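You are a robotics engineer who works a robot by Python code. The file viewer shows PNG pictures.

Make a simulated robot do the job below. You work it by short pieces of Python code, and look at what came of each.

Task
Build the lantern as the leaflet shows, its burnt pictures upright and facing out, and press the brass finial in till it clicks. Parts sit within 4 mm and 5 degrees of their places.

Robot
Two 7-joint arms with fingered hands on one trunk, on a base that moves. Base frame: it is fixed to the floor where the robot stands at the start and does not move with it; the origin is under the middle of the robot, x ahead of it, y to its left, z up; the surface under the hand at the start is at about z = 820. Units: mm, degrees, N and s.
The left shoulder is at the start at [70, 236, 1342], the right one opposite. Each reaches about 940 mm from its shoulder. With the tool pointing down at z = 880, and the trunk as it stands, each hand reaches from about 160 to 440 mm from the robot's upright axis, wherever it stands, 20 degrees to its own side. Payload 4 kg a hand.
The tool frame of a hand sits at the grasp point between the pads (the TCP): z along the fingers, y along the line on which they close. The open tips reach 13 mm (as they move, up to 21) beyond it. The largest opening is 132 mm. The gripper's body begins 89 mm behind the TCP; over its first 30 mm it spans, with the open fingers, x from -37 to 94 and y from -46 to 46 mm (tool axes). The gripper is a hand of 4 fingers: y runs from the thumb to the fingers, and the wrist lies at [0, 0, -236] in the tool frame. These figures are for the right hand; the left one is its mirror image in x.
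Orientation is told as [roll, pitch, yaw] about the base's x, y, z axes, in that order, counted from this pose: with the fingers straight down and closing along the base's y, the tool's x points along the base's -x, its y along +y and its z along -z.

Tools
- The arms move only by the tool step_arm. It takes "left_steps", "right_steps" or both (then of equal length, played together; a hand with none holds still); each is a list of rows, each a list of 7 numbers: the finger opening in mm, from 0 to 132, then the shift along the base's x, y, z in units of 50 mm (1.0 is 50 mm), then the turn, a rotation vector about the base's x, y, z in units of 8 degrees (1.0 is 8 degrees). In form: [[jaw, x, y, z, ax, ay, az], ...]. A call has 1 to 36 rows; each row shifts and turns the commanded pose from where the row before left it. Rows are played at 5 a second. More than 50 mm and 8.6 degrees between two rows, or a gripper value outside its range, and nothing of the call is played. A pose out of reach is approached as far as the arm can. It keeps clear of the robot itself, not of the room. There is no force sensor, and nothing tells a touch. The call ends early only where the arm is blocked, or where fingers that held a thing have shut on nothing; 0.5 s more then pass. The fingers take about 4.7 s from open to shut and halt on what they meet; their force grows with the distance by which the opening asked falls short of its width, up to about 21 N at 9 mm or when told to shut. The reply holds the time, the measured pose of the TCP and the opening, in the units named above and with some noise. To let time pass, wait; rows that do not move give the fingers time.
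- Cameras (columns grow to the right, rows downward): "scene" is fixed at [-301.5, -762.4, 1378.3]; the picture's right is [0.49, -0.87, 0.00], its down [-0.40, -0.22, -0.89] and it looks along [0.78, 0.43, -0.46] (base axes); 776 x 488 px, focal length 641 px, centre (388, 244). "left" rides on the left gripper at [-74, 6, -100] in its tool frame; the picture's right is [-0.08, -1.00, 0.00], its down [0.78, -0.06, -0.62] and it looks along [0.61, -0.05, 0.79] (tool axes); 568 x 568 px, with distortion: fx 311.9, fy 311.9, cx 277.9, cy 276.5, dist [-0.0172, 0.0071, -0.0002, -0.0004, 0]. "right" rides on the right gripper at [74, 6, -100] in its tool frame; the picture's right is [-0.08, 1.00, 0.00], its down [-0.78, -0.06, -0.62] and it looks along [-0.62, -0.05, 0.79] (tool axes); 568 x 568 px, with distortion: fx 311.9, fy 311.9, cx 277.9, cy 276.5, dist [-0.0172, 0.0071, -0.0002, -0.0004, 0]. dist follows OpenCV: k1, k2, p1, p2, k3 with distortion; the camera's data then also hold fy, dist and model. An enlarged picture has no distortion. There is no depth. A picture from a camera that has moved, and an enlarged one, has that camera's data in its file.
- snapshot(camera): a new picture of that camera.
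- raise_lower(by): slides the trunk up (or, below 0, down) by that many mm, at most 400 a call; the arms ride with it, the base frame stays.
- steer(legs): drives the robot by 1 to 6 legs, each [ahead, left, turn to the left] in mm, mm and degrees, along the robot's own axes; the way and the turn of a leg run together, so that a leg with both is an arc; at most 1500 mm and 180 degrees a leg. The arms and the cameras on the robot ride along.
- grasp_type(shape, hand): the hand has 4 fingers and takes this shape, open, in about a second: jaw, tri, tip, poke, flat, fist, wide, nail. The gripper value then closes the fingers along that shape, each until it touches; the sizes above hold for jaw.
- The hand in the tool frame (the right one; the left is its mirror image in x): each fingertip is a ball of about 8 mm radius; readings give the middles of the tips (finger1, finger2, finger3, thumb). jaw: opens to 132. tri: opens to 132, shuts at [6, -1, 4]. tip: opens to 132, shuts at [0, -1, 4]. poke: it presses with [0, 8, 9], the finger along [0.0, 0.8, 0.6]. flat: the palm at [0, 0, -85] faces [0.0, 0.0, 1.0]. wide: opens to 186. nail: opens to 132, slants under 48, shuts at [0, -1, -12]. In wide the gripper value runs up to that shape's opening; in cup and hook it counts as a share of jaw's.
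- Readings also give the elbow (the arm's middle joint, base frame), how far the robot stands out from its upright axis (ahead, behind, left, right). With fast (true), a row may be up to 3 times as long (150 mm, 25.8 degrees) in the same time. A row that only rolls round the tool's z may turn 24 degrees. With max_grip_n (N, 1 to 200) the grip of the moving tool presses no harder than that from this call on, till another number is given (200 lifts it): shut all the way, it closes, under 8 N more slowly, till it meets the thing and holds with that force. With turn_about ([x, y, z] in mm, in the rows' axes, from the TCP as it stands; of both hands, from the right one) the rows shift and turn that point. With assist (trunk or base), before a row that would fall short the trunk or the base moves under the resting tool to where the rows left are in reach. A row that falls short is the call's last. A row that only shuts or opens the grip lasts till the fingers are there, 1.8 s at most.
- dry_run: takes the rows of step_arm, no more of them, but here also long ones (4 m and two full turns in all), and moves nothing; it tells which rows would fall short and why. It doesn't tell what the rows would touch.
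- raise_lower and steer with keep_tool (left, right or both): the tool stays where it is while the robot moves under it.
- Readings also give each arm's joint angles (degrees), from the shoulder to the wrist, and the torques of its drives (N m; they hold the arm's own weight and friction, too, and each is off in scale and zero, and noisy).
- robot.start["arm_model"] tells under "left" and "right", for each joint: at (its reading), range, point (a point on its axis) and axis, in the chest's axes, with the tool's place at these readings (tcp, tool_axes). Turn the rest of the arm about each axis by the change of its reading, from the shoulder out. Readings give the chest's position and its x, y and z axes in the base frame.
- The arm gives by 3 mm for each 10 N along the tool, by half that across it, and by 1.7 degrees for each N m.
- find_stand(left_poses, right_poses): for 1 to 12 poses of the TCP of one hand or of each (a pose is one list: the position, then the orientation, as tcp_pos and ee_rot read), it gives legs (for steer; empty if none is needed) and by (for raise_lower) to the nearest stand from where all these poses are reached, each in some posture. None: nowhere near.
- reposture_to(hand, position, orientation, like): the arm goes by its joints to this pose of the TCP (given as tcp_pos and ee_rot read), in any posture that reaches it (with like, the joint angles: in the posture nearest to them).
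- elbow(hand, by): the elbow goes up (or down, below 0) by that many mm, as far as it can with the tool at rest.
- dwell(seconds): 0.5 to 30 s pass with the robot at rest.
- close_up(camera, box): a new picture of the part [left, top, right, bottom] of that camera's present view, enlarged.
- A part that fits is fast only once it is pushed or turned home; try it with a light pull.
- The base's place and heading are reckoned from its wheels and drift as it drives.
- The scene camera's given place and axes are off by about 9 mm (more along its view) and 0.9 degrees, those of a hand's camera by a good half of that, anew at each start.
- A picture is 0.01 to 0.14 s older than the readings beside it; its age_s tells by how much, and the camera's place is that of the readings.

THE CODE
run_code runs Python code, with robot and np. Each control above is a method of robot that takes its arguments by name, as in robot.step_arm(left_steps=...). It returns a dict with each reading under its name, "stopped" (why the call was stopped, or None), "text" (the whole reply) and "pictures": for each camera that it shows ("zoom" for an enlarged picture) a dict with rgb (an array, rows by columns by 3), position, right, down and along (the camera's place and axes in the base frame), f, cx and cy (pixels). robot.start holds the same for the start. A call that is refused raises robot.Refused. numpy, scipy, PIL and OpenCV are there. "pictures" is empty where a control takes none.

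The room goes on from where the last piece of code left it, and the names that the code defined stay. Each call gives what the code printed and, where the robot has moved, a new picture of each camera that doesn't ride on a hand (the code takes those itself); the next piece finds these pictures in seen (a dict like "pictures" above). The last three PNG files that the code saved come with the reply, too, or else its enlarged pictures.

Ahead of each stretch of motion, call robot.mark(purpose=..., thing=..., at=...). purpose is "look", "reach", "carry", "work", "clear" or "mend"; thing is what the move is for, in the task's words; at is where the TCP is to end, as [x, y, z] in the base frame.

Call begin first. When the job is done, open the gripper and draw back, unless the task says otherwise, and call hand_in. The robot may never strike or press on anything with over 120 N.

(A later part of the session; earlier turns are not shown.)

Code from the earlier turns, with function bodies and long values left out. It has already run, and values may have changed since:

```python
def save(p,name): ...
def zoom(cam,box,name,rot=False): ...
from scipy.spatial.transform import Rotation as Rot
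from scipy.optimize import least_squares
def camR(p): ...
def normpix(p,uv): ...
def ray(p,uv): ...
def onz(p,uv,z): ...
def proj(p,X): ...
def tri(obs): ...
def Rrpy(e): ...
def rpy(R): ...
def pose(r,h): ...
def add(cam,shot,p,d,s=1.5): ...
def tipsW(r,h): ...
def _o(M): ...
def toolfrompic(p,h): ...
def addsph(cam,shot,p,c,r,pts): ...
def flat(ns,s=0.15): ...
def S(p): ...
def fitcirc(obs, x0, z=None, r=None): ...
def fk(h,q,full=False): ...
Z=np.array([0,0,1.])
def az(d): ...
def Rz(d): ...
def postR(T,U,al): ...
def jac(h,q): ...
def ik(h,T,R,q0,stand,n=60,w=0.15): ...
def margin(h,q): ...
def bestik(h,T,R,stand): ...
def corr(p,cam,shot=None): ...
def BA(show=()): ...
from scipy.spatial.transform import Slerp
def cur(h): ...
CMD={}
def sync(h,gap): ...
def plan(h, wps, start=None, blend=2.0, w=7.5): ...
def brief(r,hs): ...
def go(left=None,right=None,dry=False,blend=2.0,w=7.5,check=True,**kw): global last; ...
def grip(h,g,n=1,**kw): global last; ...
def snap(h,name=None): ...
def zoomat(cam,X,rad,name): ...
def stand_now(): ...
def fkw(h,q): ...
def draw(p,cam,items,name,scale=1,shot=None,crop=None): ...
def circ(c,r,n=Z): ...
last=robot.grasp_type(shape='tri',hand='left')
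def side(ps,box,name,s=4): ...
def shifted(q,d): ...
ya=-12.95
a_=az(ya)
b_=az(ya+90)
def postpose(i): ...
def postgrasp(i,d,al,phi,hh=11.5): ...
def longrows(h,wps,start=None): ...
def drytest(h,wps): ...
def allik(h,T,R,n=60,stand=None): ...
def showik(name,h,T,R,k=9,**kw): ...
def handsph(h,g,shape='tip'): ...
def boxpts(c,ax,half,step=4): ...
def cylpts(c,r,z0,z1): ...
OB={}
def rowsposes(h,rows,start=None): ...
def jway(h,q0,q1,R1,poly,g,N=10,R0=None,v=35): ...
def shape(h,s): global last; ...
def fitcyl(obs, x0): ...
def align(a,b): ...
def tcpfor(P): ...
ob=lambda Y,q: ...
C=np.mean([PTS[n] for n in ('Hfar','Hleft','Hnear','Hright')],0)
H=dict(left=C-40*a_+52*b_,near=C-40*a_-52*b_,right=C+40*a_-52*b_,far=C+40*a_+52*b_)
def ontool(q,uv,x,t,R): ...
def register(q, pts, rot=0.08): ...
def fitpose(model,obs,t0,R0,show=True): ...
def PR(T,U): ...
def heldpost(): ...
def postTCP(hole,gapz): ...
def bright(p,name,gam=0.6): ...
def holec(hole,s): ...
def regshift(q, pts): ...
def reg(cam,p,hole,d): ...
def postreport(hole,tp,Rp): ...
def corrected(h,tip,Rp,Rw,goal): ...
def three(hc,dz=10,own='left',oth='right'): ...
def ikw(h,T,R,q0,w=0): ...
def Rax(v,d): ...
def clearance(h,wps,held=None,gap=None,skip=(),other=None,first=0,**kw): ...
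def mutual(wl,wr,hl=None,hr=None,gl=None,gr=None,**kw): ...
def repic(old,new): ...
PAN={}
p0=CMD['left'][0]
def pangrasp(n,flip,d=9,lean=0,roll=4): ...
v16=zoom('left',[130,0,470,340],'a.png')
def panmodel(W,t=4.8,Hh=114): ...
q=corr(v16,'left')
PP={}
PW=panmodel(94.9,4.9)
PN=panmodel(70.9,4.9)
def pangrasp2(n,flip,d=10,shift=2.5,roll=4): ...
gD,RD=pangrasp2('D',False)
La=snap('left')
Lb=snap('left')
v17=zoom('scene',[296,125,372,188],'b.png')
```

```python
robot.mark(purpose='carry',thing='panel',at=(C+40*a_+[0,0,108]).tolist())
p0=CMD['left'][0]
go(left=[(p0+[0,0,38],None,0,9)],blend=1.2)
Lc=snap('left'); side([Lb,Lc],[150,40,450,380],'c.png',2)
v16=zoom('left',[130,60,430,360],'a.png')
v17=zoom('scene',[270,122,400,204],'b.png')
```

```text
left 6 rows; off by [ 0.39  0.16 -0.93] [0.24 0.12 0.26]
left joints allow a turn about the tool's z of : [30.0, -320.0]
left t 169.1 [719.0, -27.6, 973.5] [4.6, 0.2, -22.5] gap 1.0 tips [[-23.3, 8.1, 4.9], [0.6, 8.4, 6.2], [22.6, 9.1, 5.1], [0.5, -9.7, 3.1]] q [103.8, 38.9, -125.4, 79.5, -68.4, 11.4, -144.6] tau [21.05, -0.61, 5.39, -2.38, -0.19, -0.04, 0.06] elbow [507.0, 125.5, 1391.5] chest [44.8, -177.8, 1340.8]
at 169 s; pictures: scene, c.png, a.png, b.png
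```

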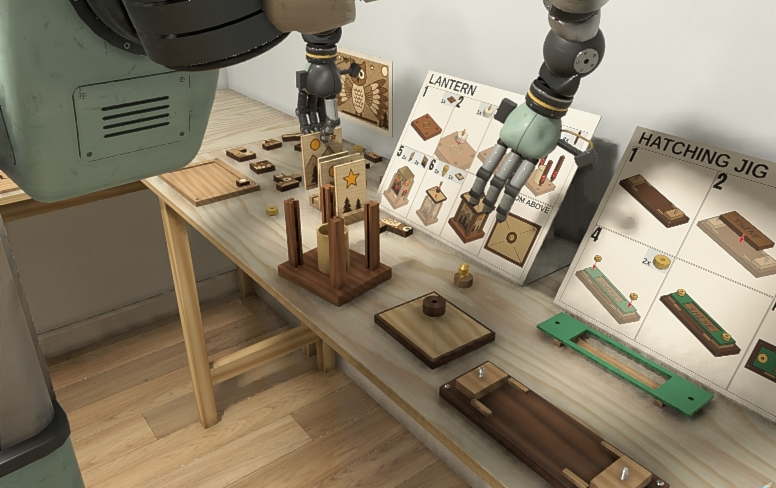

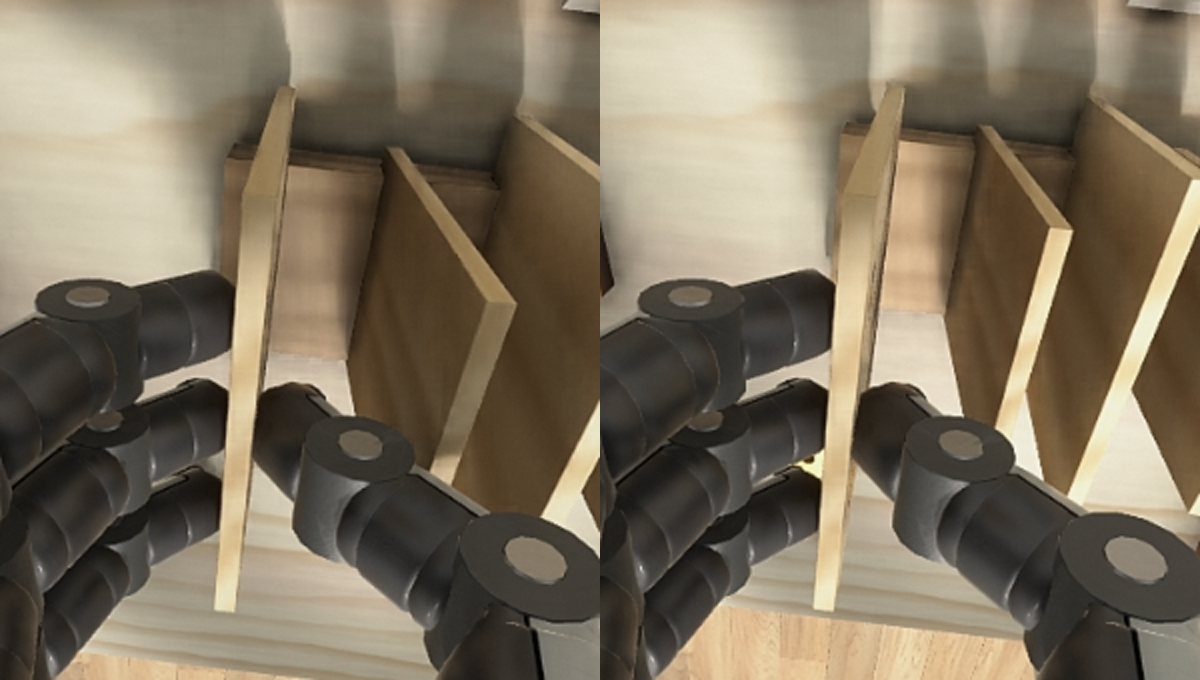

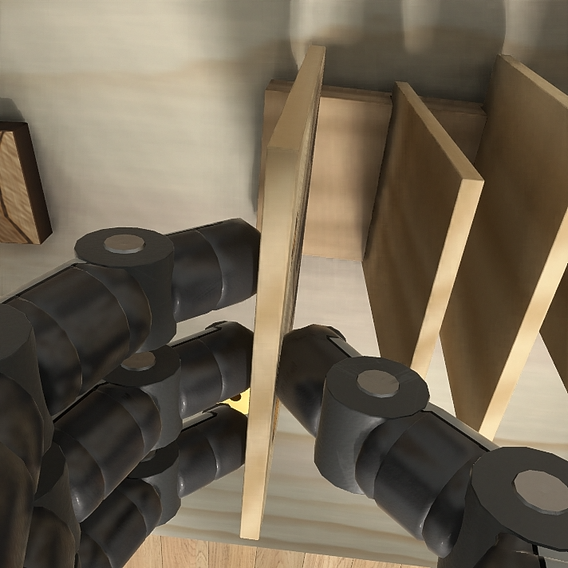

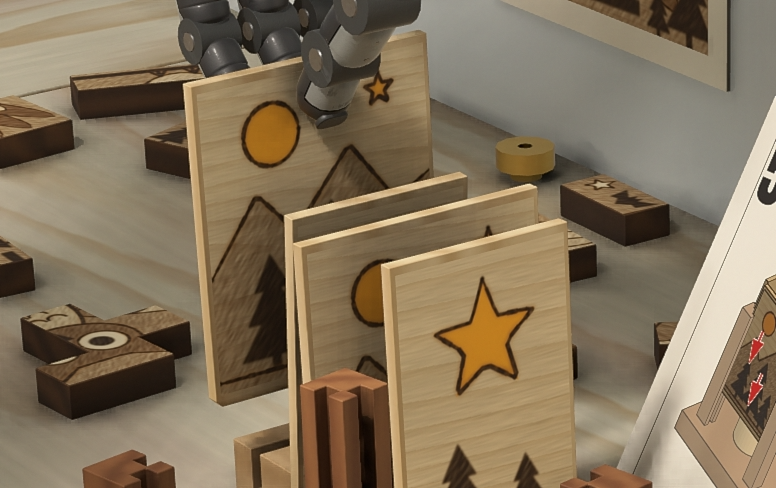

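```python
own=dict(tfk=(267,147),tfp=(301,151),tnk=(240,538),tnp=(259,540),bfp=(326,46),bfk=(311,45)); vown=v16
tp,Rp=fitpose(PW,[(corr(v16,'left'),own),(S(v17),dict(tnk=(183,82),tnp=(191,85),tfp=(426,31),bnp=(218,405),bnk=(210,401)))],PP['D'][0]+[0,0,38],PP['D'][1])
print(tp,Rot.from_matrix(Rp).as_euler('xyz',degrees=True))
t,R=toolfrompic(v16,'left'); tpt,Rpt=R.T@(tp-t),R.T@Rp; print(tpt)
SIDE=dict(back=(a_,40),front=(-a_,40),left=(b_,52),right=(-b_,52))
def sideR(s): n=SIDE[s][0]; return np.c_[np.cross(-n,Z),-n,Z]
def sideP(s): return C+SIDE[s][0]*SIDE[s][1]
def panTCP(s,gapz):
    R=sideR(s)@Rpt.T; return sideP(s)+[0,0,120+gapz]-R@tpt,R
def heldpan(W): return np.array([list(tpt+Rpt@np.array([x,0,z]))+[4] for x in np.linspace(-W/2+2,W/2-2,12) for z in np.linspace(2,112,12)])
def slerp(R0,R1,s): return Slerp([0,1],Rot.from_matrix([R0,R1]))(s).as_matrix()
OB['rack']=boxpts([693,-90,881],Rz(-23),np.array([48,36,61.]),6)
sync('left',0); p0,Rc=CMD['left'][:2]; Tt,Rt=panTCP('back',10); print(Tt,rpy(Rt))
wl=[(p0+[-8,12,95],None,0,28),([610,-110,1097],slerp(Rc,Rt,.55),0,30),(Tt+[0,0,14],Rt,0,30),(Tt,Rt,0,12)]
cl=clearance('left',wl,held=heldpan(95),gap=2,w=8.4)
assert cl['rack']>8
go(left=wl,w=8.4)
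Pt=sideP('back')+[0,0,123]
Ld=snap('left'); side([Lc,Ld],[150,40,450,380],'d.png',2)
v4=zoomat('scene',Pt,36,'a.png'); v5=zoomat('right',Pt,42,'b.png'); v6=zoomat('left',Pt+b_*48,20,'c.png')
```

```text
res [[0.8, 0.2], [-1.8, -0.1], [1.1, -1.9], [1.0, -1.3], [1.0, 0.7], [0.1, -0.1], [-0.7, 0.0], [-1.2, 0.4], [0.3, -0.7], [-0.8, -1.7], [-0.1, -1.7]]
[718.7  -29.83 866.37] [ -1.29  -0.48 -23.06]
[ -0.82 -11.41 108.85]
[ 511.85 -223.74 1079.16] [ 5.95  0.67 77.54]
left 19 rows; clearance {'rack': (22.6, 6, [28, -11, 107]), 'shade': (59.2, 19, [3, -11, 107]), 'postR': (8.0, 19, [45, -11, 107]), 'postF': (8.0, 19, [-46, -12, 106]), 'table': (49.5, 1, [45, -11, 107])}
left 19 rows; off by [-0.75 -0.46 -0.76] [-0.14 -0.02 -0.44]
left joints allow a turn about the tool's z of : [180.0, -170.0]
left t 173.7 [511.1, -224.2, 1078.4] [5.9, 0.8, 77.1] gap 1.3 tips [[-23.3, 8.1, 4.9], [0.6, 8.4, 6.2], [23.0, 8.1, 5.2], [0.5, -9.7, 3.1]] q [116.5, 25.0, -115.4, 110.0, -68.6, 23.7, -1.9] tau [18.2, 1.55, 5.54, -2.02, 0.03, 0.09, 0.04] elbow [494.4, 46.9, 1475.4] chest [43.1, -179.4, 1340.5]
at 174 s; pictures: scene, a.png, b.png, c.png
```

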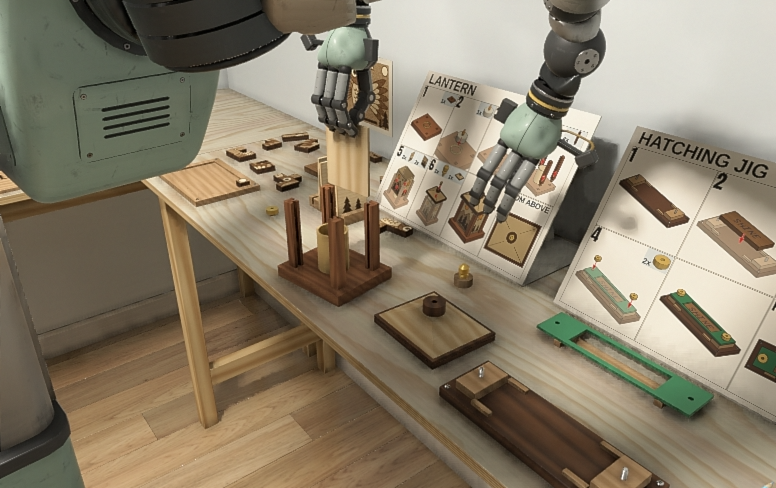

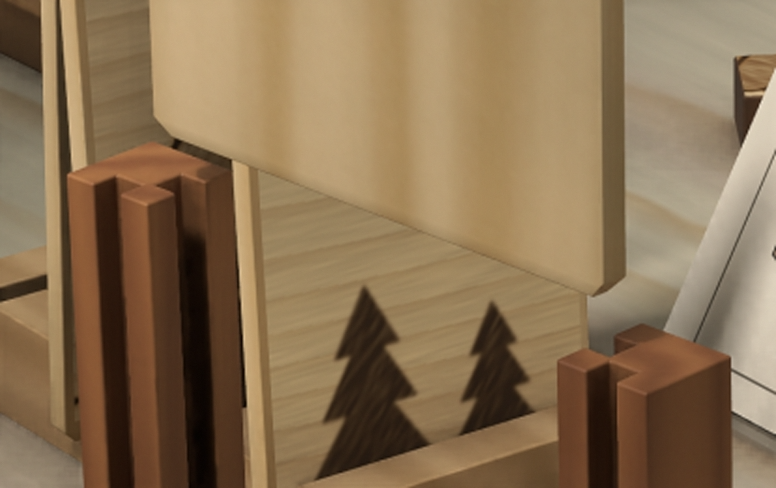

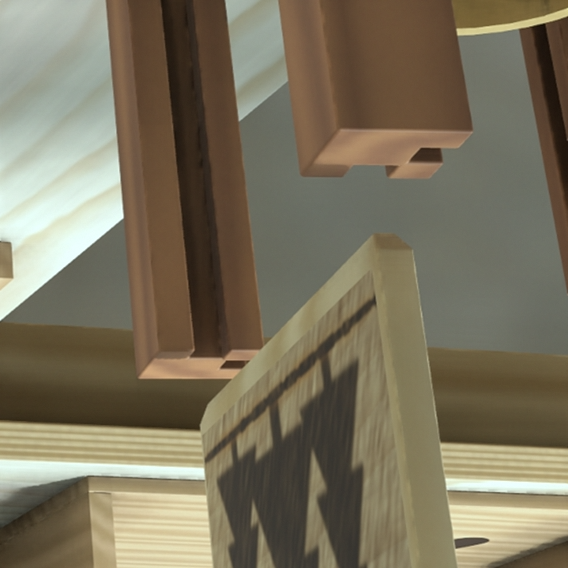

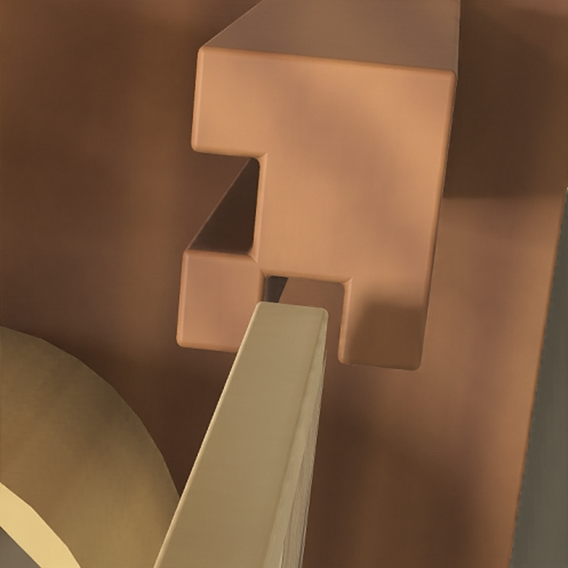

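```python
def panmodel(W,t=4.9):
    M={}
    for x,sx in (('n',-1),('f',1)):
        for y,sy in (('p',-1),('k',1)):
            M['t'+x+y]=(sx*W/2,sy*t/2,117); M['b'+x+y]=(sx*W/2,sy*t/2,3); M['c'+x+y]=(sx*(W/2-3),sy*t/2*0.7,0)
    return M
PW=panmodel(94.9); PN=panmodel(70.9)
SP=dict(back=('far','right'),front=('near','left'),left=('left','far'),right=('right','near'))
def panfit(s,M,views,z0):
    # views: (cam,pic,{post:{corner:uv}},{panel pt:uv})
    posts=sorted({k for v in views for k in v[2]}|set(SP[s])); cams=['scene','left','right']; P0=sideP(s)+[0,0,z0]; R0_=sideR(s); qs=[corr(v[1],v[0]) for v in views]
    sg={'+':1,'-':-1}
    def un(x): return P0+x[:3],Rot.from_rotvec(np.radians(x[3:6])).as_matrix()@R0_,x[6:15].reshape(3,3),x[15:].reshape(-1,4)
    def f(x):
        t,R,cs,po=un(x); res=[]
        for v,q in zip(views,qs):
            q=shifted(q,cs[cams.index(v[0])]); X=[];U=[]
            for k,d in v[2].items():
                o=po[posts.index(k)]
                for c,uv in d.items(): X.append(H[k]+[0,0,120+o[2]]+o[0]*a_+o[1]*b_+Rz(o[3])@(8.9*(sg[c[0]]*a_+sg[c[1]]*b_)));U.append(uv)
            for k,uv in v[3].items(): X.append(t+R@np.array(M[k]));U.append(uv)
            res.append((proj(q,X)-np.array(U)).ravel()/1.5)
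        return np.concatenate(res+[(cs/np.array([[.2],[1.5],[1.5]])).ravel(),(po/[1,1,.3,1]).ravel(),x[:6]/20])
    r=least_squares(f,np.zeros(15+4*len(posts)),loss='soft_l1',f_scale=1.5); t,R,cs,po=un(r.x); n=len(r.fun)-15-4*len(posts)
    print('res',np.round(r.fun[:n]*1.5).astype(int).tolist()); print('cam',cs.round(1).tolist(),'posts',dict(zip(posts,po.round(2).tolist())))
    ends=[H[k]+[0,0,120+po[posts.index(k)][2]]+po[posts.index(k)][0]*a_+po[posts.index(k)][1]*b_ for k in SP[s]]
    mid=(ends[0]+ends[1])/2; e=(ends[0]-ends[1])*[1,1,0]; e/=np.linalg.norm(e); Rw=np.c_[e,np.cross(Z,e),Z]; assert e@R0_[:,0]>0.9
    W=M['bfp'][0]
    print('off along,inward,up',Rw.T@(t-mid),'turn',np.degrees(Rot.from_matrix(Rw.T@R).as_rotvec()),'ends inward f,n',[round(float((t+R[:,0]*k*W-mid)@Rw[:,1]),2) for k in (1,-1)],'span',np.linalg.norm(ends[0]-ends[1]).round(2))
    return t,R,mid,Rw
views=[('scene',v4,dict(far={'-+':(67,174),'--':(150,203),'+-':(232,168),'++':(152,141)},right={'-+':(557,358),'--':(646,391),'+-':(731,355),'++':(642,322)}),dict(bfk=(153,116),cfk=(172,138),cnk=(592,297),bnk=(605,285),bnp=(626,275))),
('right',v5,dict(right={'+-':(339,127),'--':(473,131),'++':(301,176),'-+':(432,179)},far={'+-':(158,356),'++':(136,379)}),dict(bnp=(381,249),bnk=(414,250),cnp=(373,234),cnk=(397,234),bfp=(199,429),cfp=(208,404))),
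('left',v6,dict(far={'-+':(198,46),'++':(458,70),'+-':(421,372),'--':(176,347)}),dict(bfk=(258,301),bfp=(329,308))),
('left',repic(vown,v6),{},{k:v for k,v in own.items() if k[0]=='t'})]
tp,Rp,mid,Rw=panfit('back',PW,views,127)
```

```text
res [1, -1, -2, 0, 1, 1, 1, -2, -1, 1, 0, 2, 1, 0, 0, 0, 0, -1, -1, 0, 0, 0, -2, 0, 1, 0, -1, 2, 2, 1, -1, 1, -1, -1, 1, -4, 1, 0, -3, 0, 1, 0, 0, 0, 1, 0, 0, -2, -1, 0, 1, 2, -2, 1, -1, -4, 3, -1, 0, 0, 0, 1, 1, 0, -2, 0, 0, 1, 0, 2]
cam [[-0.0, -0.0, -0.0], [-1.2, -0.0, -0.3], [0.0, 2.0, -2.1]] posts {'far': [0.34, -0.08, 0.16, 0.55], 'right': [0.33, 0.2, -0.02, 0.1]}
off along,inward,up [0.08 0.73 8.03] turn [ 0.44 -0.08 -0.51] ends inward f,n [0.3, 1.16] span 103.71
at 174 s; pictures: none, as the robot has not moved
```

View /workdir/runs/start0/d.png

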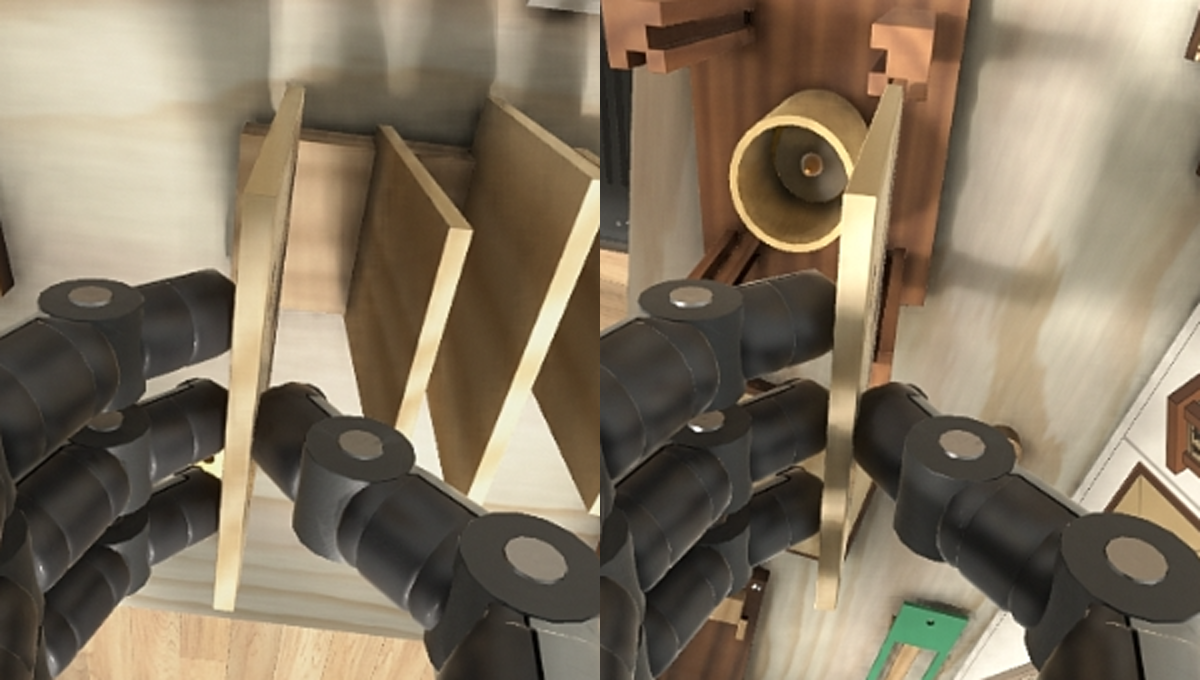

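```python
Tn,Rn=corrected('left',tp,Rp,Rw,mid+[0,0,2.5])
go(left=[(Tn,Rn,0,3.5),(Tn-[0,0,7.5],Rn,0,2.5)],blend=1)
Le=snap('left'); side([Ld,Le],[150,40,450,380],'d.png',2)
v4=zoomat('scene',Pt,36,'a.png'); v5=zoomat('right',Pt,42,'b.png'); v6=zoomat('left',Pt+b_*48,20,'c.png')
```

```text
left 6 rows; off by [ 0.66 -1.77 -1.03] [ 0.03 -0.11 -0.55]
left joints allow a turn about the tool's z of : [180.0, -170.0]
left t 175.3 [512.4, -225.4, 1065.1] [5.4, 0.7, 77.5] gap 1.3 tips [[-23.3, 8.1, 4.9], [0.6, 8.4, 6.2], [23.0, 8.1, 5.2], [0.5, -9.7, 3.1]] q [115.2, 25.0, -115.7, 110.5, -67.8, 21.5, -0.9] tau [17.92, 0.57, 5.56, -2.6, 0.03, 0.07, 0.18] elbow [502.4, 48.8, 1468.3] chest [43.1, -179.4, 1340.5]
at 175 s; pictures: scene, a.png, b.png, c.png
```

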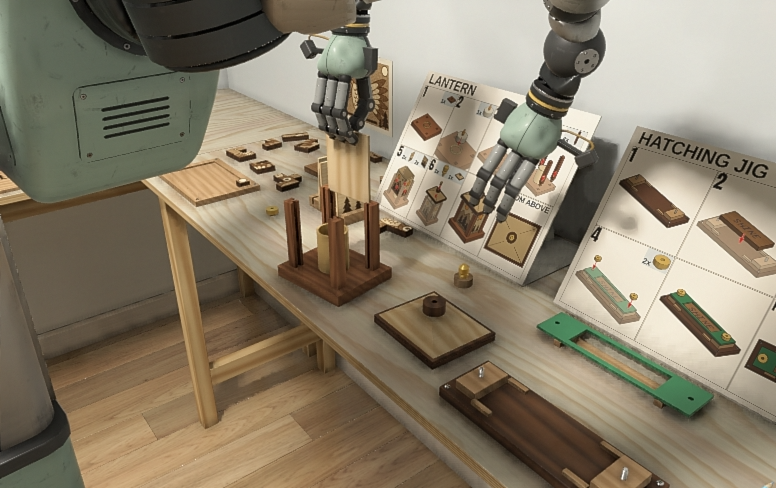

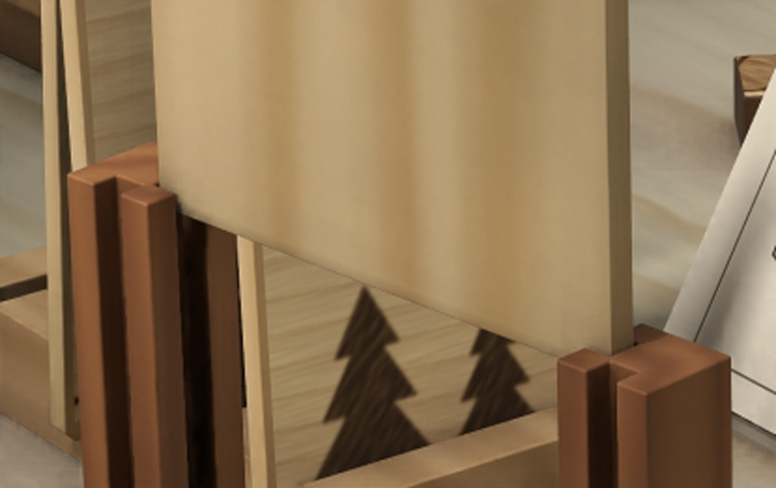

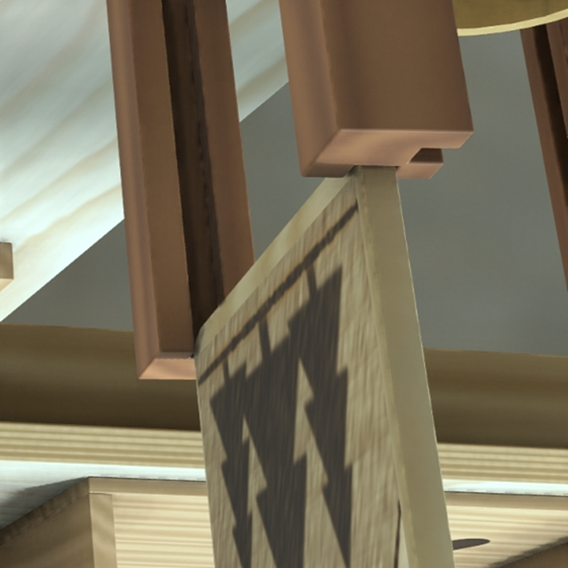

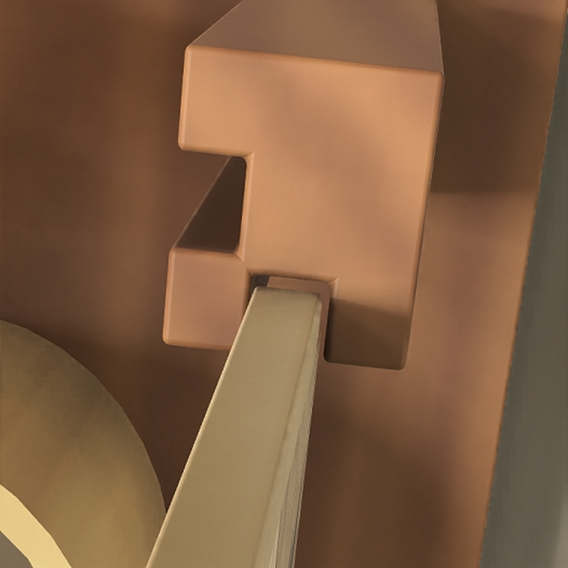

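```python
p0=CMD['left'][0]
go(left=[(p0-[0,0,103],None,0,14),(p0-[0,0,115.5],None,0,6)],blend=1.5)
Lf=snap('left'); side([Le,Lf],[150,40,450,380],'c.png',2)
v4=zoomat('scene',C+[0,0,65],90,'a.png'); v5=zoomat('right',sideP('back')+[0,0,65],90,'b.png')
```

```text
left 11 rows; off by [ 1.26 -0.07 -0.93] [ 0.03 -0.11 -0.55]
left joints allow a turn about the tool's z of : [180.0, -180.0]
left t 177.8 [513.0, -223.7, 949.7] [5.4, 0.7, 77.5] gap 1.3 tips [[-23.3, 8.1, 4.9], [0.6, 8.4, 6.2], [23.0, 8.1, 5.2], [0.5, -9.7, 3.1]] q [102.9, 22.2, -122.0, 105.6, -60.4, 9.8, -3.3] tau [19.48, 1.1, 5.13, -0.43, 0.04, 0.03, 0.06] elbow [521.5, 26.4, 1398.3] chest [43.2, -179.5, 1340.6]
at 178 s; pictures: scene, c.png, a.png, b.png
```

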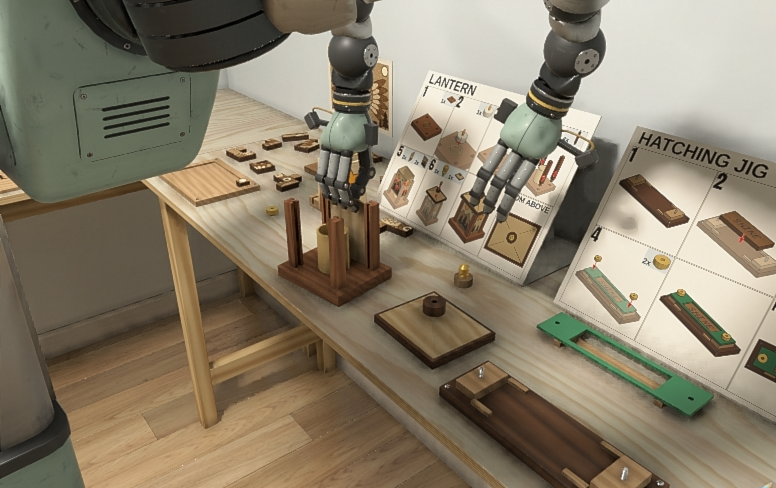

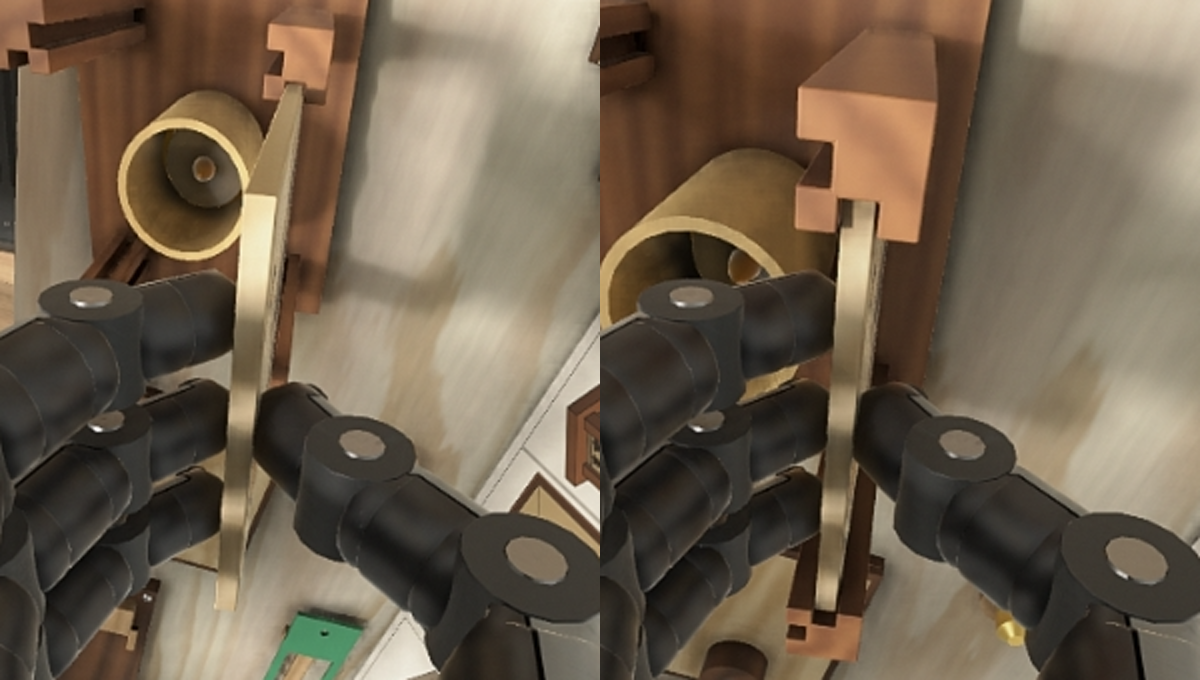

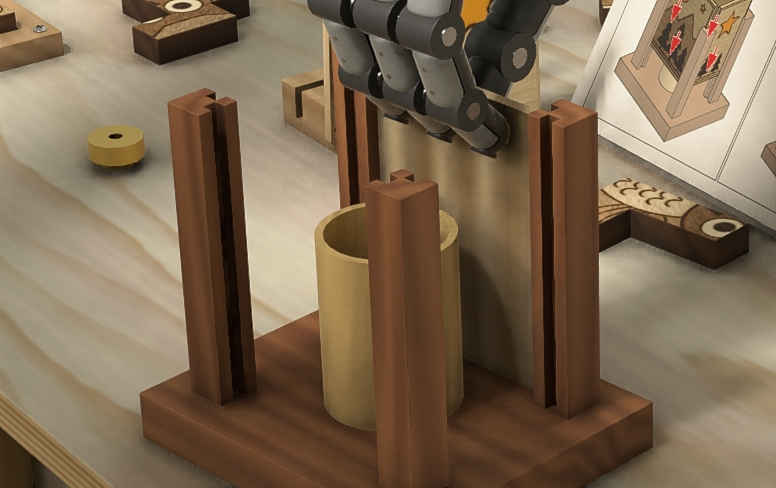

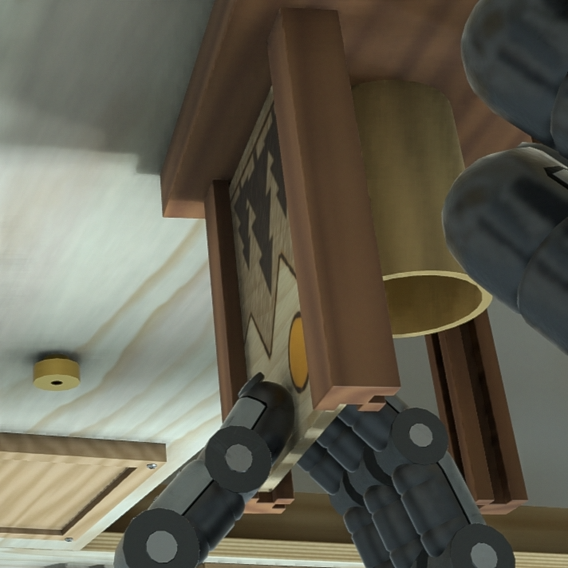

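```python
for n in 'BCD': PP[n]=(PP[n][0]-PP[n][1][:,2]*3,PP[n][1])
def pangrasp2(n,flip,d=10,shift=2.5,roll=4.5):
    t,R=PP[n]; e=R[:,0]*[1,1,0]; e/=np.linalg.norm(e); v=np.cross(Z,e); y=-v if flip else v
    m=t+R[:,2]*(117-d)+y*shift; up=(m-t)-((m-t)@e)*e; up/=np.linalg.norm(up)
    Rg=align(Z,up)@Rax(np.cross(y,Z),roll)@np.c_[np.cross(y,-Z),y,-Z]
    return m-Rg@np.array([0,-0.3,4.4]),Rg
PP['A']=(PP['B'][0]-az(67.6)*34.5,PP['B'][1]); print(PP['A'][0]+PP['A'][1][:,2]*117,(PAN['A'][0]+PAN['A'][1])/2+az(67.6)*2.5)
gA,RA=pangrasp2('A',True); print(gA,rpy(RA))
sync('left',0); p0,Rc=CMD['left'][:2]
robot.mark(purpose='clear',thing='panel',at=(p0+[0,0,45]).tolist())
grip('left',14)
robot.mark(purpose='reach',thing='panel',at=gA.tolist())
go(left=[(p0+[0,0,45],None,14,20),(gA+[-25,-15,52],slerp(Rc,RA,.88),14,30),(gA+[0,0,32],RA,14,20)],w=8.4)
v16=zoom('left',[130,0,470,340],'a.png')
v17=zoom('scene',[296,125,372,188],'b.png')
```

```text
[ 680.3  -118.53  941.93] [ 679.63 -119.49  942.79]
[ 679.24 -121.06  936.34] [  5.08   0.   157.57]
left joints allow a turn about the tool's z of : [180.0, -180.0]
left t 179.2 [513.0, -223.6, 949.9] [5.4, 0.8, 77.5] gap 12.8 tips [[-23.4, 15.0, 4.8], [-0.7, 14.2, 4.9], [22.8, 15.1, 4.4], [-0.1, -16.6, 4.3]] q [102.9, 22.2, -122.0, 105.6, -60.4, 9.8, -3.3] tau [19.07, 0.66, 5.32, -0.43, -0.02, 0.1, 0.08] elbow [521.5, 26.4, 1398.3] chest [43.2, -179.5, 1340.6]
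left 15 rows; off by [-1.54  0.96 -1.14] [ 0.3  -0.01  0.43]
left joints allow a turn about the tool's z of : [230.0, -130.0]
left t 182.7 [677.7, -120.1, 967.2] [4.8, -0.1, 158.0] gap 12.9 tips [[-23.4, 15.0, 4.8], [-0.7, 14.2, 4.9], [22.8, 15.1, 4.4], [-0.1, -16.6, 4.3]] q [99.9, 37.1, -118.1, 84.3, -65.2, 13.4, 43.8] tau [21.04, -0.63, 5.04, -1.66, 0.16, 0.05, 0.02] elbow [510.0, 113.9, 1376.9] chest [43.4, -179.2, 1341.2]
at 183 s; pictures: scene, a.png, b.png
```

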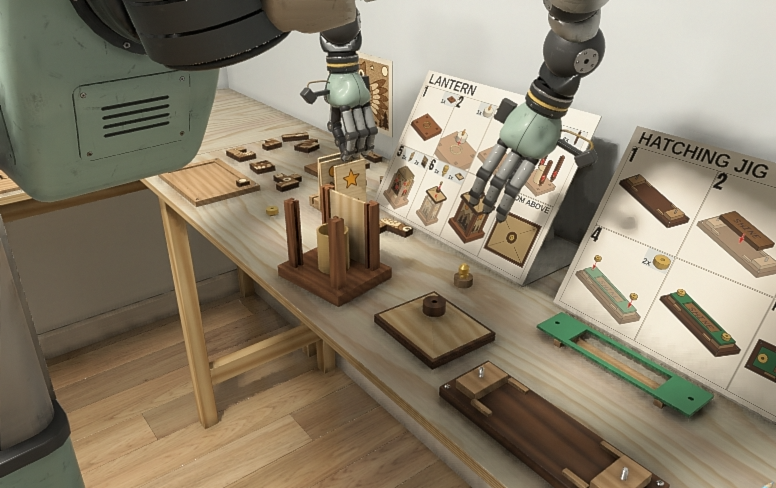

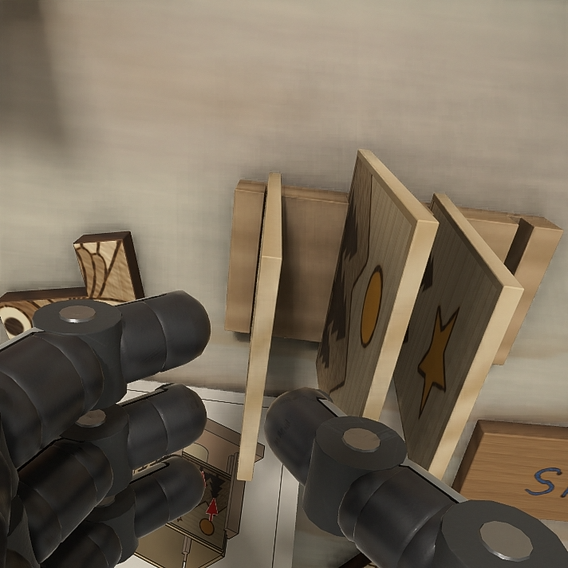

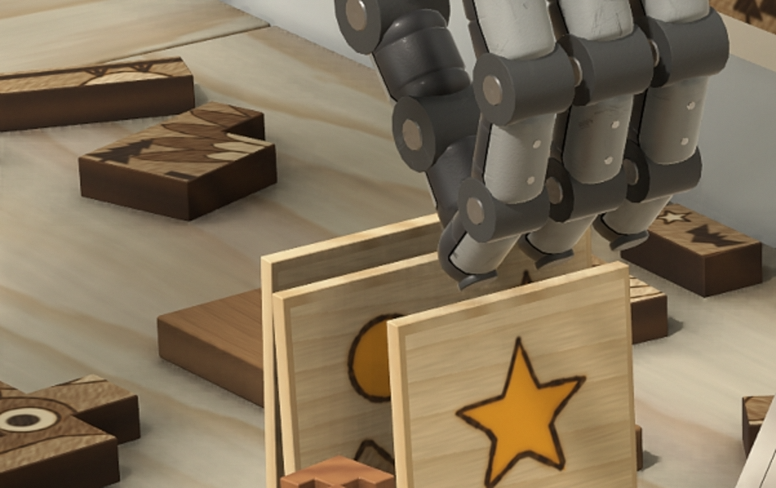

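```python
q=corr(v16,'left')
PP['A']=fitpose(PN,[(q,dict(tnp=(260,256),tnk=(281,258),tfp=(237,479),tfk=(253,481),bnp=(268,174),bnk=(281,174))),(S(v17),dict(tnk=(387,321),tnp=(398,326),tfp=(629,265)))],*PP['A'])
print(PP['A'][0]+PP['A'][1][:,2]*117,Rot.from_matrix(PP['A'][1]).as_euler('xyz',degrees=True))
gA,RA=pangrasp2('A',True); t,R=toolfrompic(v16,'left'); print(t,last['left_tcp_pos']); CMD['left']=[t,cur('left')[1],14]
go(left=[(gA+[0,0,20],RA,14,10),(gA,RA,14,8)],blend=1.2)
La=snap('left')
grip('left',0,max_grip_n=8)
Lb=snap('left')
robot.mark(purpose='carry',thing='panel',at=(sideP('right')+[0,0,110]).tolist())
go(left=[(gA+[0,0,38],None,0,9)],blend=1.2)
Lc=snap('left'); side([La,Lb,Lc],[170,60,400,380],'c.png',2)
v16=zoom('left',[130,60,430,360],'a.png')
v17=zoom('scene',[285,128,415,210],'b.png')
```

```text
res [[-0.0, 1.0], [-1.0, 1.2], [0.4, -0.5], [-0.8, -1.0], [0.6, -0.4], [-0.7, 0.9], [-0.7, 0.2], [-0.7, 0.1], [-0.7, -0.2]]
[ 682.29 -116.75  940.97] [ -1.67   0.03 -22.57]
[ 678.68 -119.07  969.1 ] [677.7, -120.1, 967.2]
left 6 rows; off by [ 0.15 -2.64 -2.28] [0.02 0.21 0.07]
left joints allow a turn about the tool's z of : [220.0, -140.0]
left t 184.3 [681.4, -121.9, 933.1] [4.9, -0.2, 157.5] gap 12.9 tips [[-23.4, 15.0, 4.8], [-0.7, 14.2, 4.9], [22.8, 15.1, 4.4], [-0.1, -16.6, 4.3]] q [96.0, 35.7, -118.7, 81.0, -62.4, 12.2, 41.8] tau [20.63, 1.13, 6.13, -1.45, 0.16, 0.08, 0.04] elbow [514.9, 108.7, 1358.7] chest [43.5, -179.4, 1341.1]
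left joints allow a turn about the tool's z of : [220.0, -140.0]
left t 185.8 [681.4, -121.7, 933.0] [4.9, -0.2, 157.5] gap 0.1 tips [[-23.7, 9.4, 5.0], [-0.7, 9.2, 5.6], [22.7, 8.3, 6.0], [0.2, -10.0, 3.9]] q [96.0, 35.7, -118.7, 81.0, -62.4, 12.2, 41.8] tau [20.81, 0.48, 5.42, -0.93, 0.1, 0.03, 0.07] elbow [514.9, 108.7, 1358.7] chest [43.5, -179.3, 1341.1]
left 6 rows; off by [ 0.75 -2.74 -1.48] [0.02 0.21 0.07]
left joints allow a turn about the tool's z of : [220.0, -130.0]
left t 187.5 [682.0, -122.0, 971.9] [4.9, -0.2, 157.5] gap 0.1 tips [[-23.7, 9.4, 5.0], [-0.7, 9.2, 5.6], [22.7, 8.3, 6.0], [0.2, -10.0, 3.9]] q [100.5, 36.6, -118.5, 83.5, -65.3, 14.3, 42.9] tau [21.7, 0.04, 5.83, -0.94, 0.03, 0.15, 0.07] elbow [511.2, 111.2, 1382.1] chest [43.5, -179.3, 1341.1]
at 188 s; pictures: scene, c.png, a.png, b.png
```

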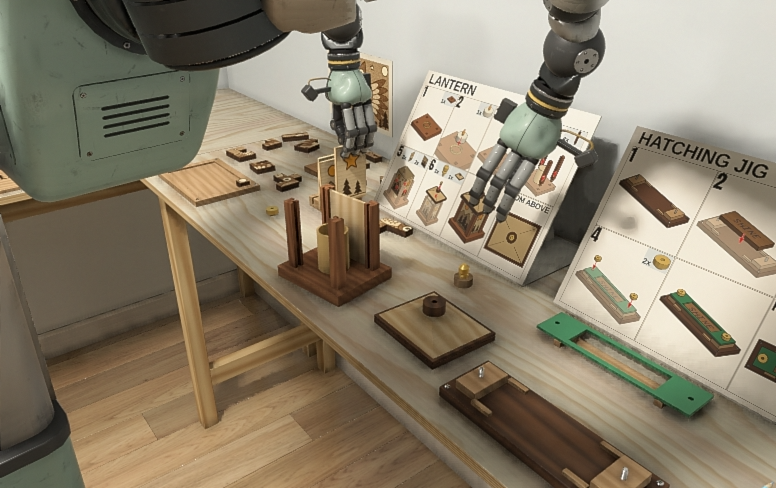

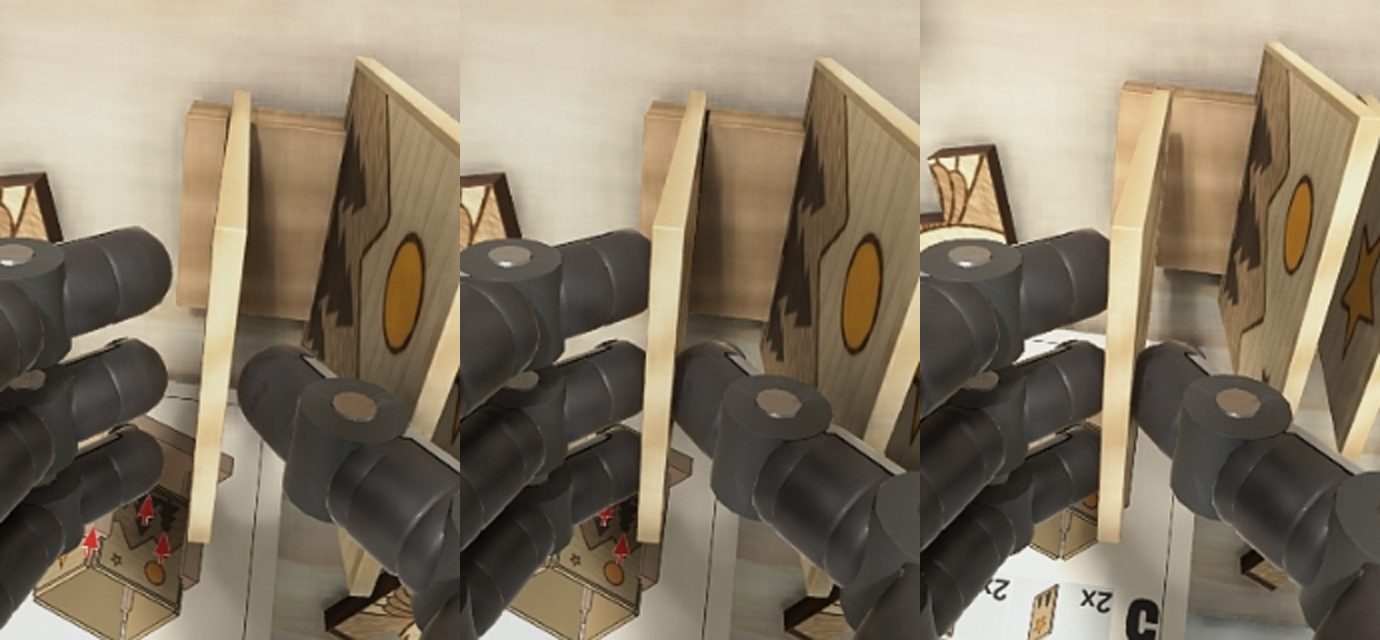

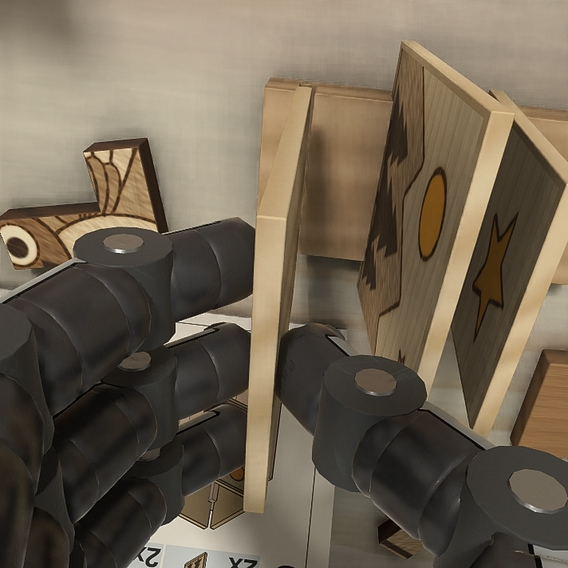

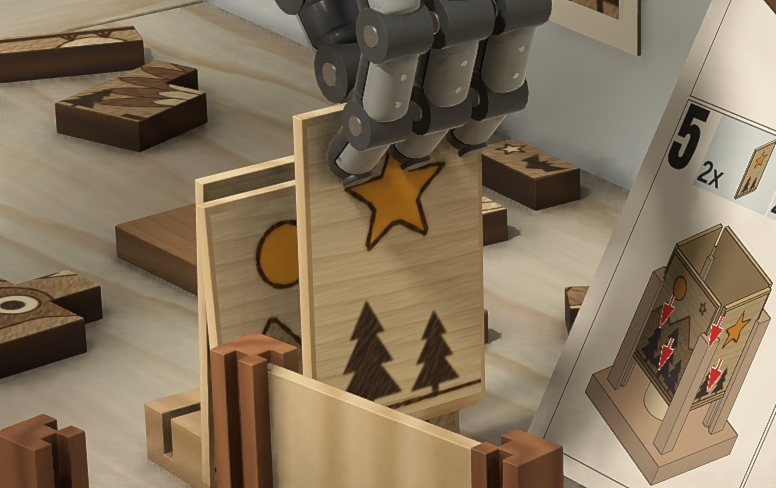

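```python
own=dict(tnp=(256,215),tnk=(287,218),tfp=(243,511),tfk=(265,513),bnp=(298,85),bnk=(312,86)); vown=v16
tp,Rp=fitpose(PN,[(corr(v16,'left'),own),(S(v17),dict(tnk=(292,115),tnp=(301,119),bfp=(486,396)))],PP['A'][0]+[0,0,38],PP['A'][1])
print(tp,Rot.from_matrix(Rp).as_euler('xyz',degrees=True))
t,R=toolfrompic(v16,'left'); tpt,Rpt=R.T@(tp-t),R.T@Rp; print(tpt,tpt+Rpt[:,2]*107)
OB['rack']=boxpts([699,-74,881],Rz(-23),np.array([48,19,61.]),5)
OB['panBack']=boxpts(sideP('back')+[0,0,58.5],sideR('back'),np.array([47,2.5,58.5]),4)
sync('left',0); p0,Rc=CMD['left'][:2]; Tt,Rt=panTCP('right',8); print(Tt,rpy(Rt))
wl=[(p0+[-35,-35,105],None,0,28),([540,-225,1100],slerp(Rc,Rt,.7),0,30),(Tt+[0,0,18],Rt,0,30),(Tt,Rt,0,12)]
cl=clearance('left',wl,held=heldpan(71),gap=2,w=8.4)
assert cl['rack']>8 and cl['panBack']>8
go(left=wl,w=8.4)
Pt=sideP('right')+[0,0,123]
Ld=snap('left')
v4=zoomat('scene',Pt,34,'a.png'); v5=zoomat('right',Pt,58,'b.png'); v6=zoomat('left',Pt-a_*36,20,'c.png')
```

```text
res [[0.4, 0.2], [-0.6, 0.0], [0.8, -1.6], [-0.7, -1.4], [-1.0, 0.6], [0.5, 1.0], [0.1, -1.0], [-0.2, -1.1], [-0.5, -0.2]]
[ 680.18 -119.85  863.67] [ -0.1    0.24 -22.04]
[ -1.89  -9.05 109.17] [-1.66 -0.    2.55]
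[ 462.85 -266.09 1077.25] [  4.85   0.12 166.45]
left 15 rows; clearance {'rack': (28.8, 1, [0, -10, 4]), 'postR': (6.0, 15, [32, -9, 107]), 'postN': (6.0, 15, [-35, -9, 107]), 'postF': (25.1, 8, [-35, -9, 107]), 'panBack': (10.5, 15, [32, -9, 107]), 'table': (47.2, 1, [32, -9, 107])}
left 15 rows; off by [-1.25 -1.01 -1.05] [-0.21 -0.24 -0.15]
left joints allow a turn about the tool's z of : [280.0, -70.0]
left t 190.9 [461.6, -267.1, 1076.2] [5.0, 0.4, 166.3] gap 0.1 tips [[-23.7, 9.4, 5.0], [-0.7, 9.2, 5.6], [22.7, 8.3, 6.0], [0.2, -10.0, 3.9]] q [113.2, 23.4, -107.3, 119.9, -67.7, 13.0, 100.8] tau [17.12, 2.01, 5.88, -1.79, 0.2, 0.0, 0.11] elbow [504.6, 35.3, 1463.5] chest [42.9, -179.0, 1340.5]
at 191 s; pictures: scene, a.png, b.png, c.png
```

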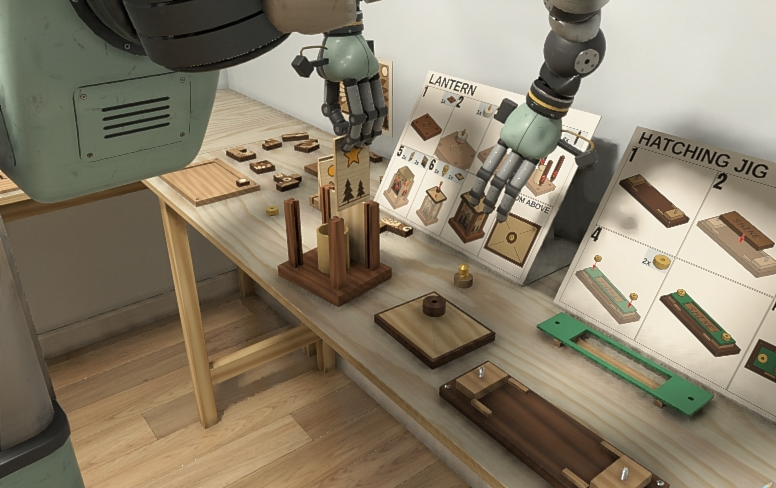

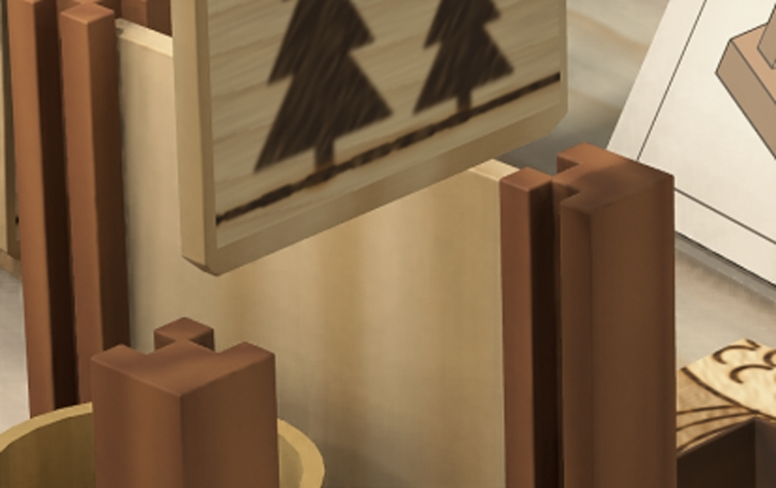

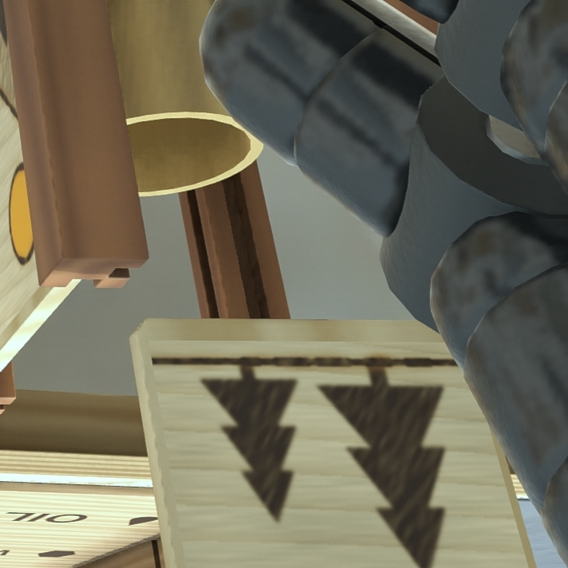

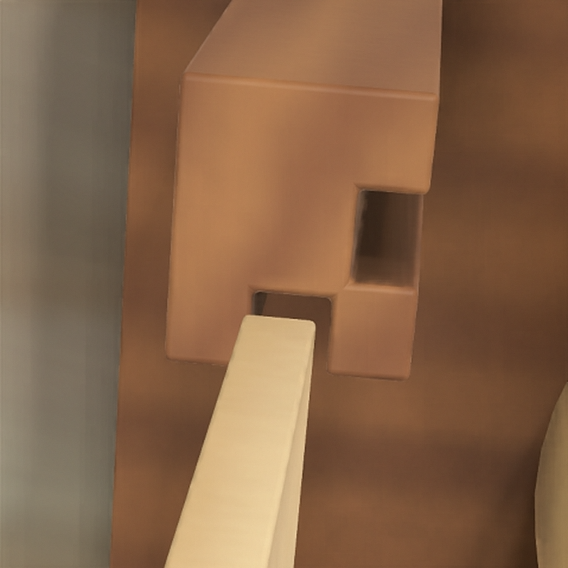

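```python
views=[('scene',v4,dict(near={'-+':(91,357),'--':(180,396),'+-':(276,355),'++':(184,317)},right={'-+':(499,177),'--':(588,211),'+-':(674,175),'++':(585,142)}),dict(bnk=(183,257),bnp=(205,267),cnp=(215,277),bfp=(568,117),cfp=(553,136))),
('right',v5,dict(right={'+-':(61,256),'--':(149,260),'++':(39,285),'-+':(124,288)}),dict(bfk=(130,338),cfp=(144,318))),
('left',v6,dict(near={'--':(184,72),'-+':(440,95),'++':(409,380),'+-':(165,359)}),dict(bnp=(244,314),bnk=(316,321))),
('left',repic(vown,v6),{},{k:v for k,v in own.items() if k[0]=='t'})]
tp,Rp,mid,Rw=panfit('right',PN,views,127)
assert np.linalg.norm((tp-mid)[:2])<3
Tn,Rn=corrected('left',tp,Rp,Rw,mid+[0,0,2.5])
go(left=[(Tn,Rn,0,3.5),(Tn-[0,0,7.5],Rn,0,2.5)],blend=1)
Le=snap('left'); side([Ld,Le],[150,40,450,380],'b.png',2)
v4=zoomat('scene',Pt,34,'a.png'); v6=zoomat('left',Pt-a_*36,20,'c.png')
```

```text
res [-3, 1, -2, 0, -3, -1, -1, 0, 0, 1, 1, 1, 0, -1, -1, -1, 0, 1, 3, 1, 6, 2, 3, -7, 0, -1, 2, 1, 0, -2, 0, 1, -3, 0, -3, 0, 2, 0, 0, 2, -2, 1, -2, 0, 2, -1, 2, -1, 1, -2, 0, 1, -1, 1, 1, 1, 0, 1]
cam [[0.0, 0.0, 0.1], [-1.1, -0.3, 0.5], [0.1, -0.4, -1.2]] posts {'near': [0.11, 0.1, -0.21, -0.14], 'right': [0.22, 0.18, 0.07, -0.04]}
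off along,inward,up [-1.34 -0.34  9.93] turn [-0.17 -0.27 -0.13] ends inward f,n [-0.42, -0.26] span 80.11
left 7 rows; off by [-1.35 -1.44 -0.01] [-0.04 -0.14 -0.28]
left joints allow a turn about the tool's z of : [280.0, -70.0]
left t 192.4 [463.3, -267.9, 1062.3] [4.7, 0.0, 166.3] gap 0.1 tips [[-23.0, 8.0, 6.3], [-0.7, 9.2, 5.6], [23.1, 7.8, 5.1], [0.2, -10.0, 3.9]] q [111.4, 22.7, -108.4, 118.7, -67.3, 11.6, 100.0] tau [17.62, 1.44, 5.26, -2.04, 0.28, 0.03, 0.06] elbow [506.4, 33.9, 1452.6] chest [42.8, -179.1, 1340.5]
at 192 s; pictures: scene, b.png, a.png, c.png
```

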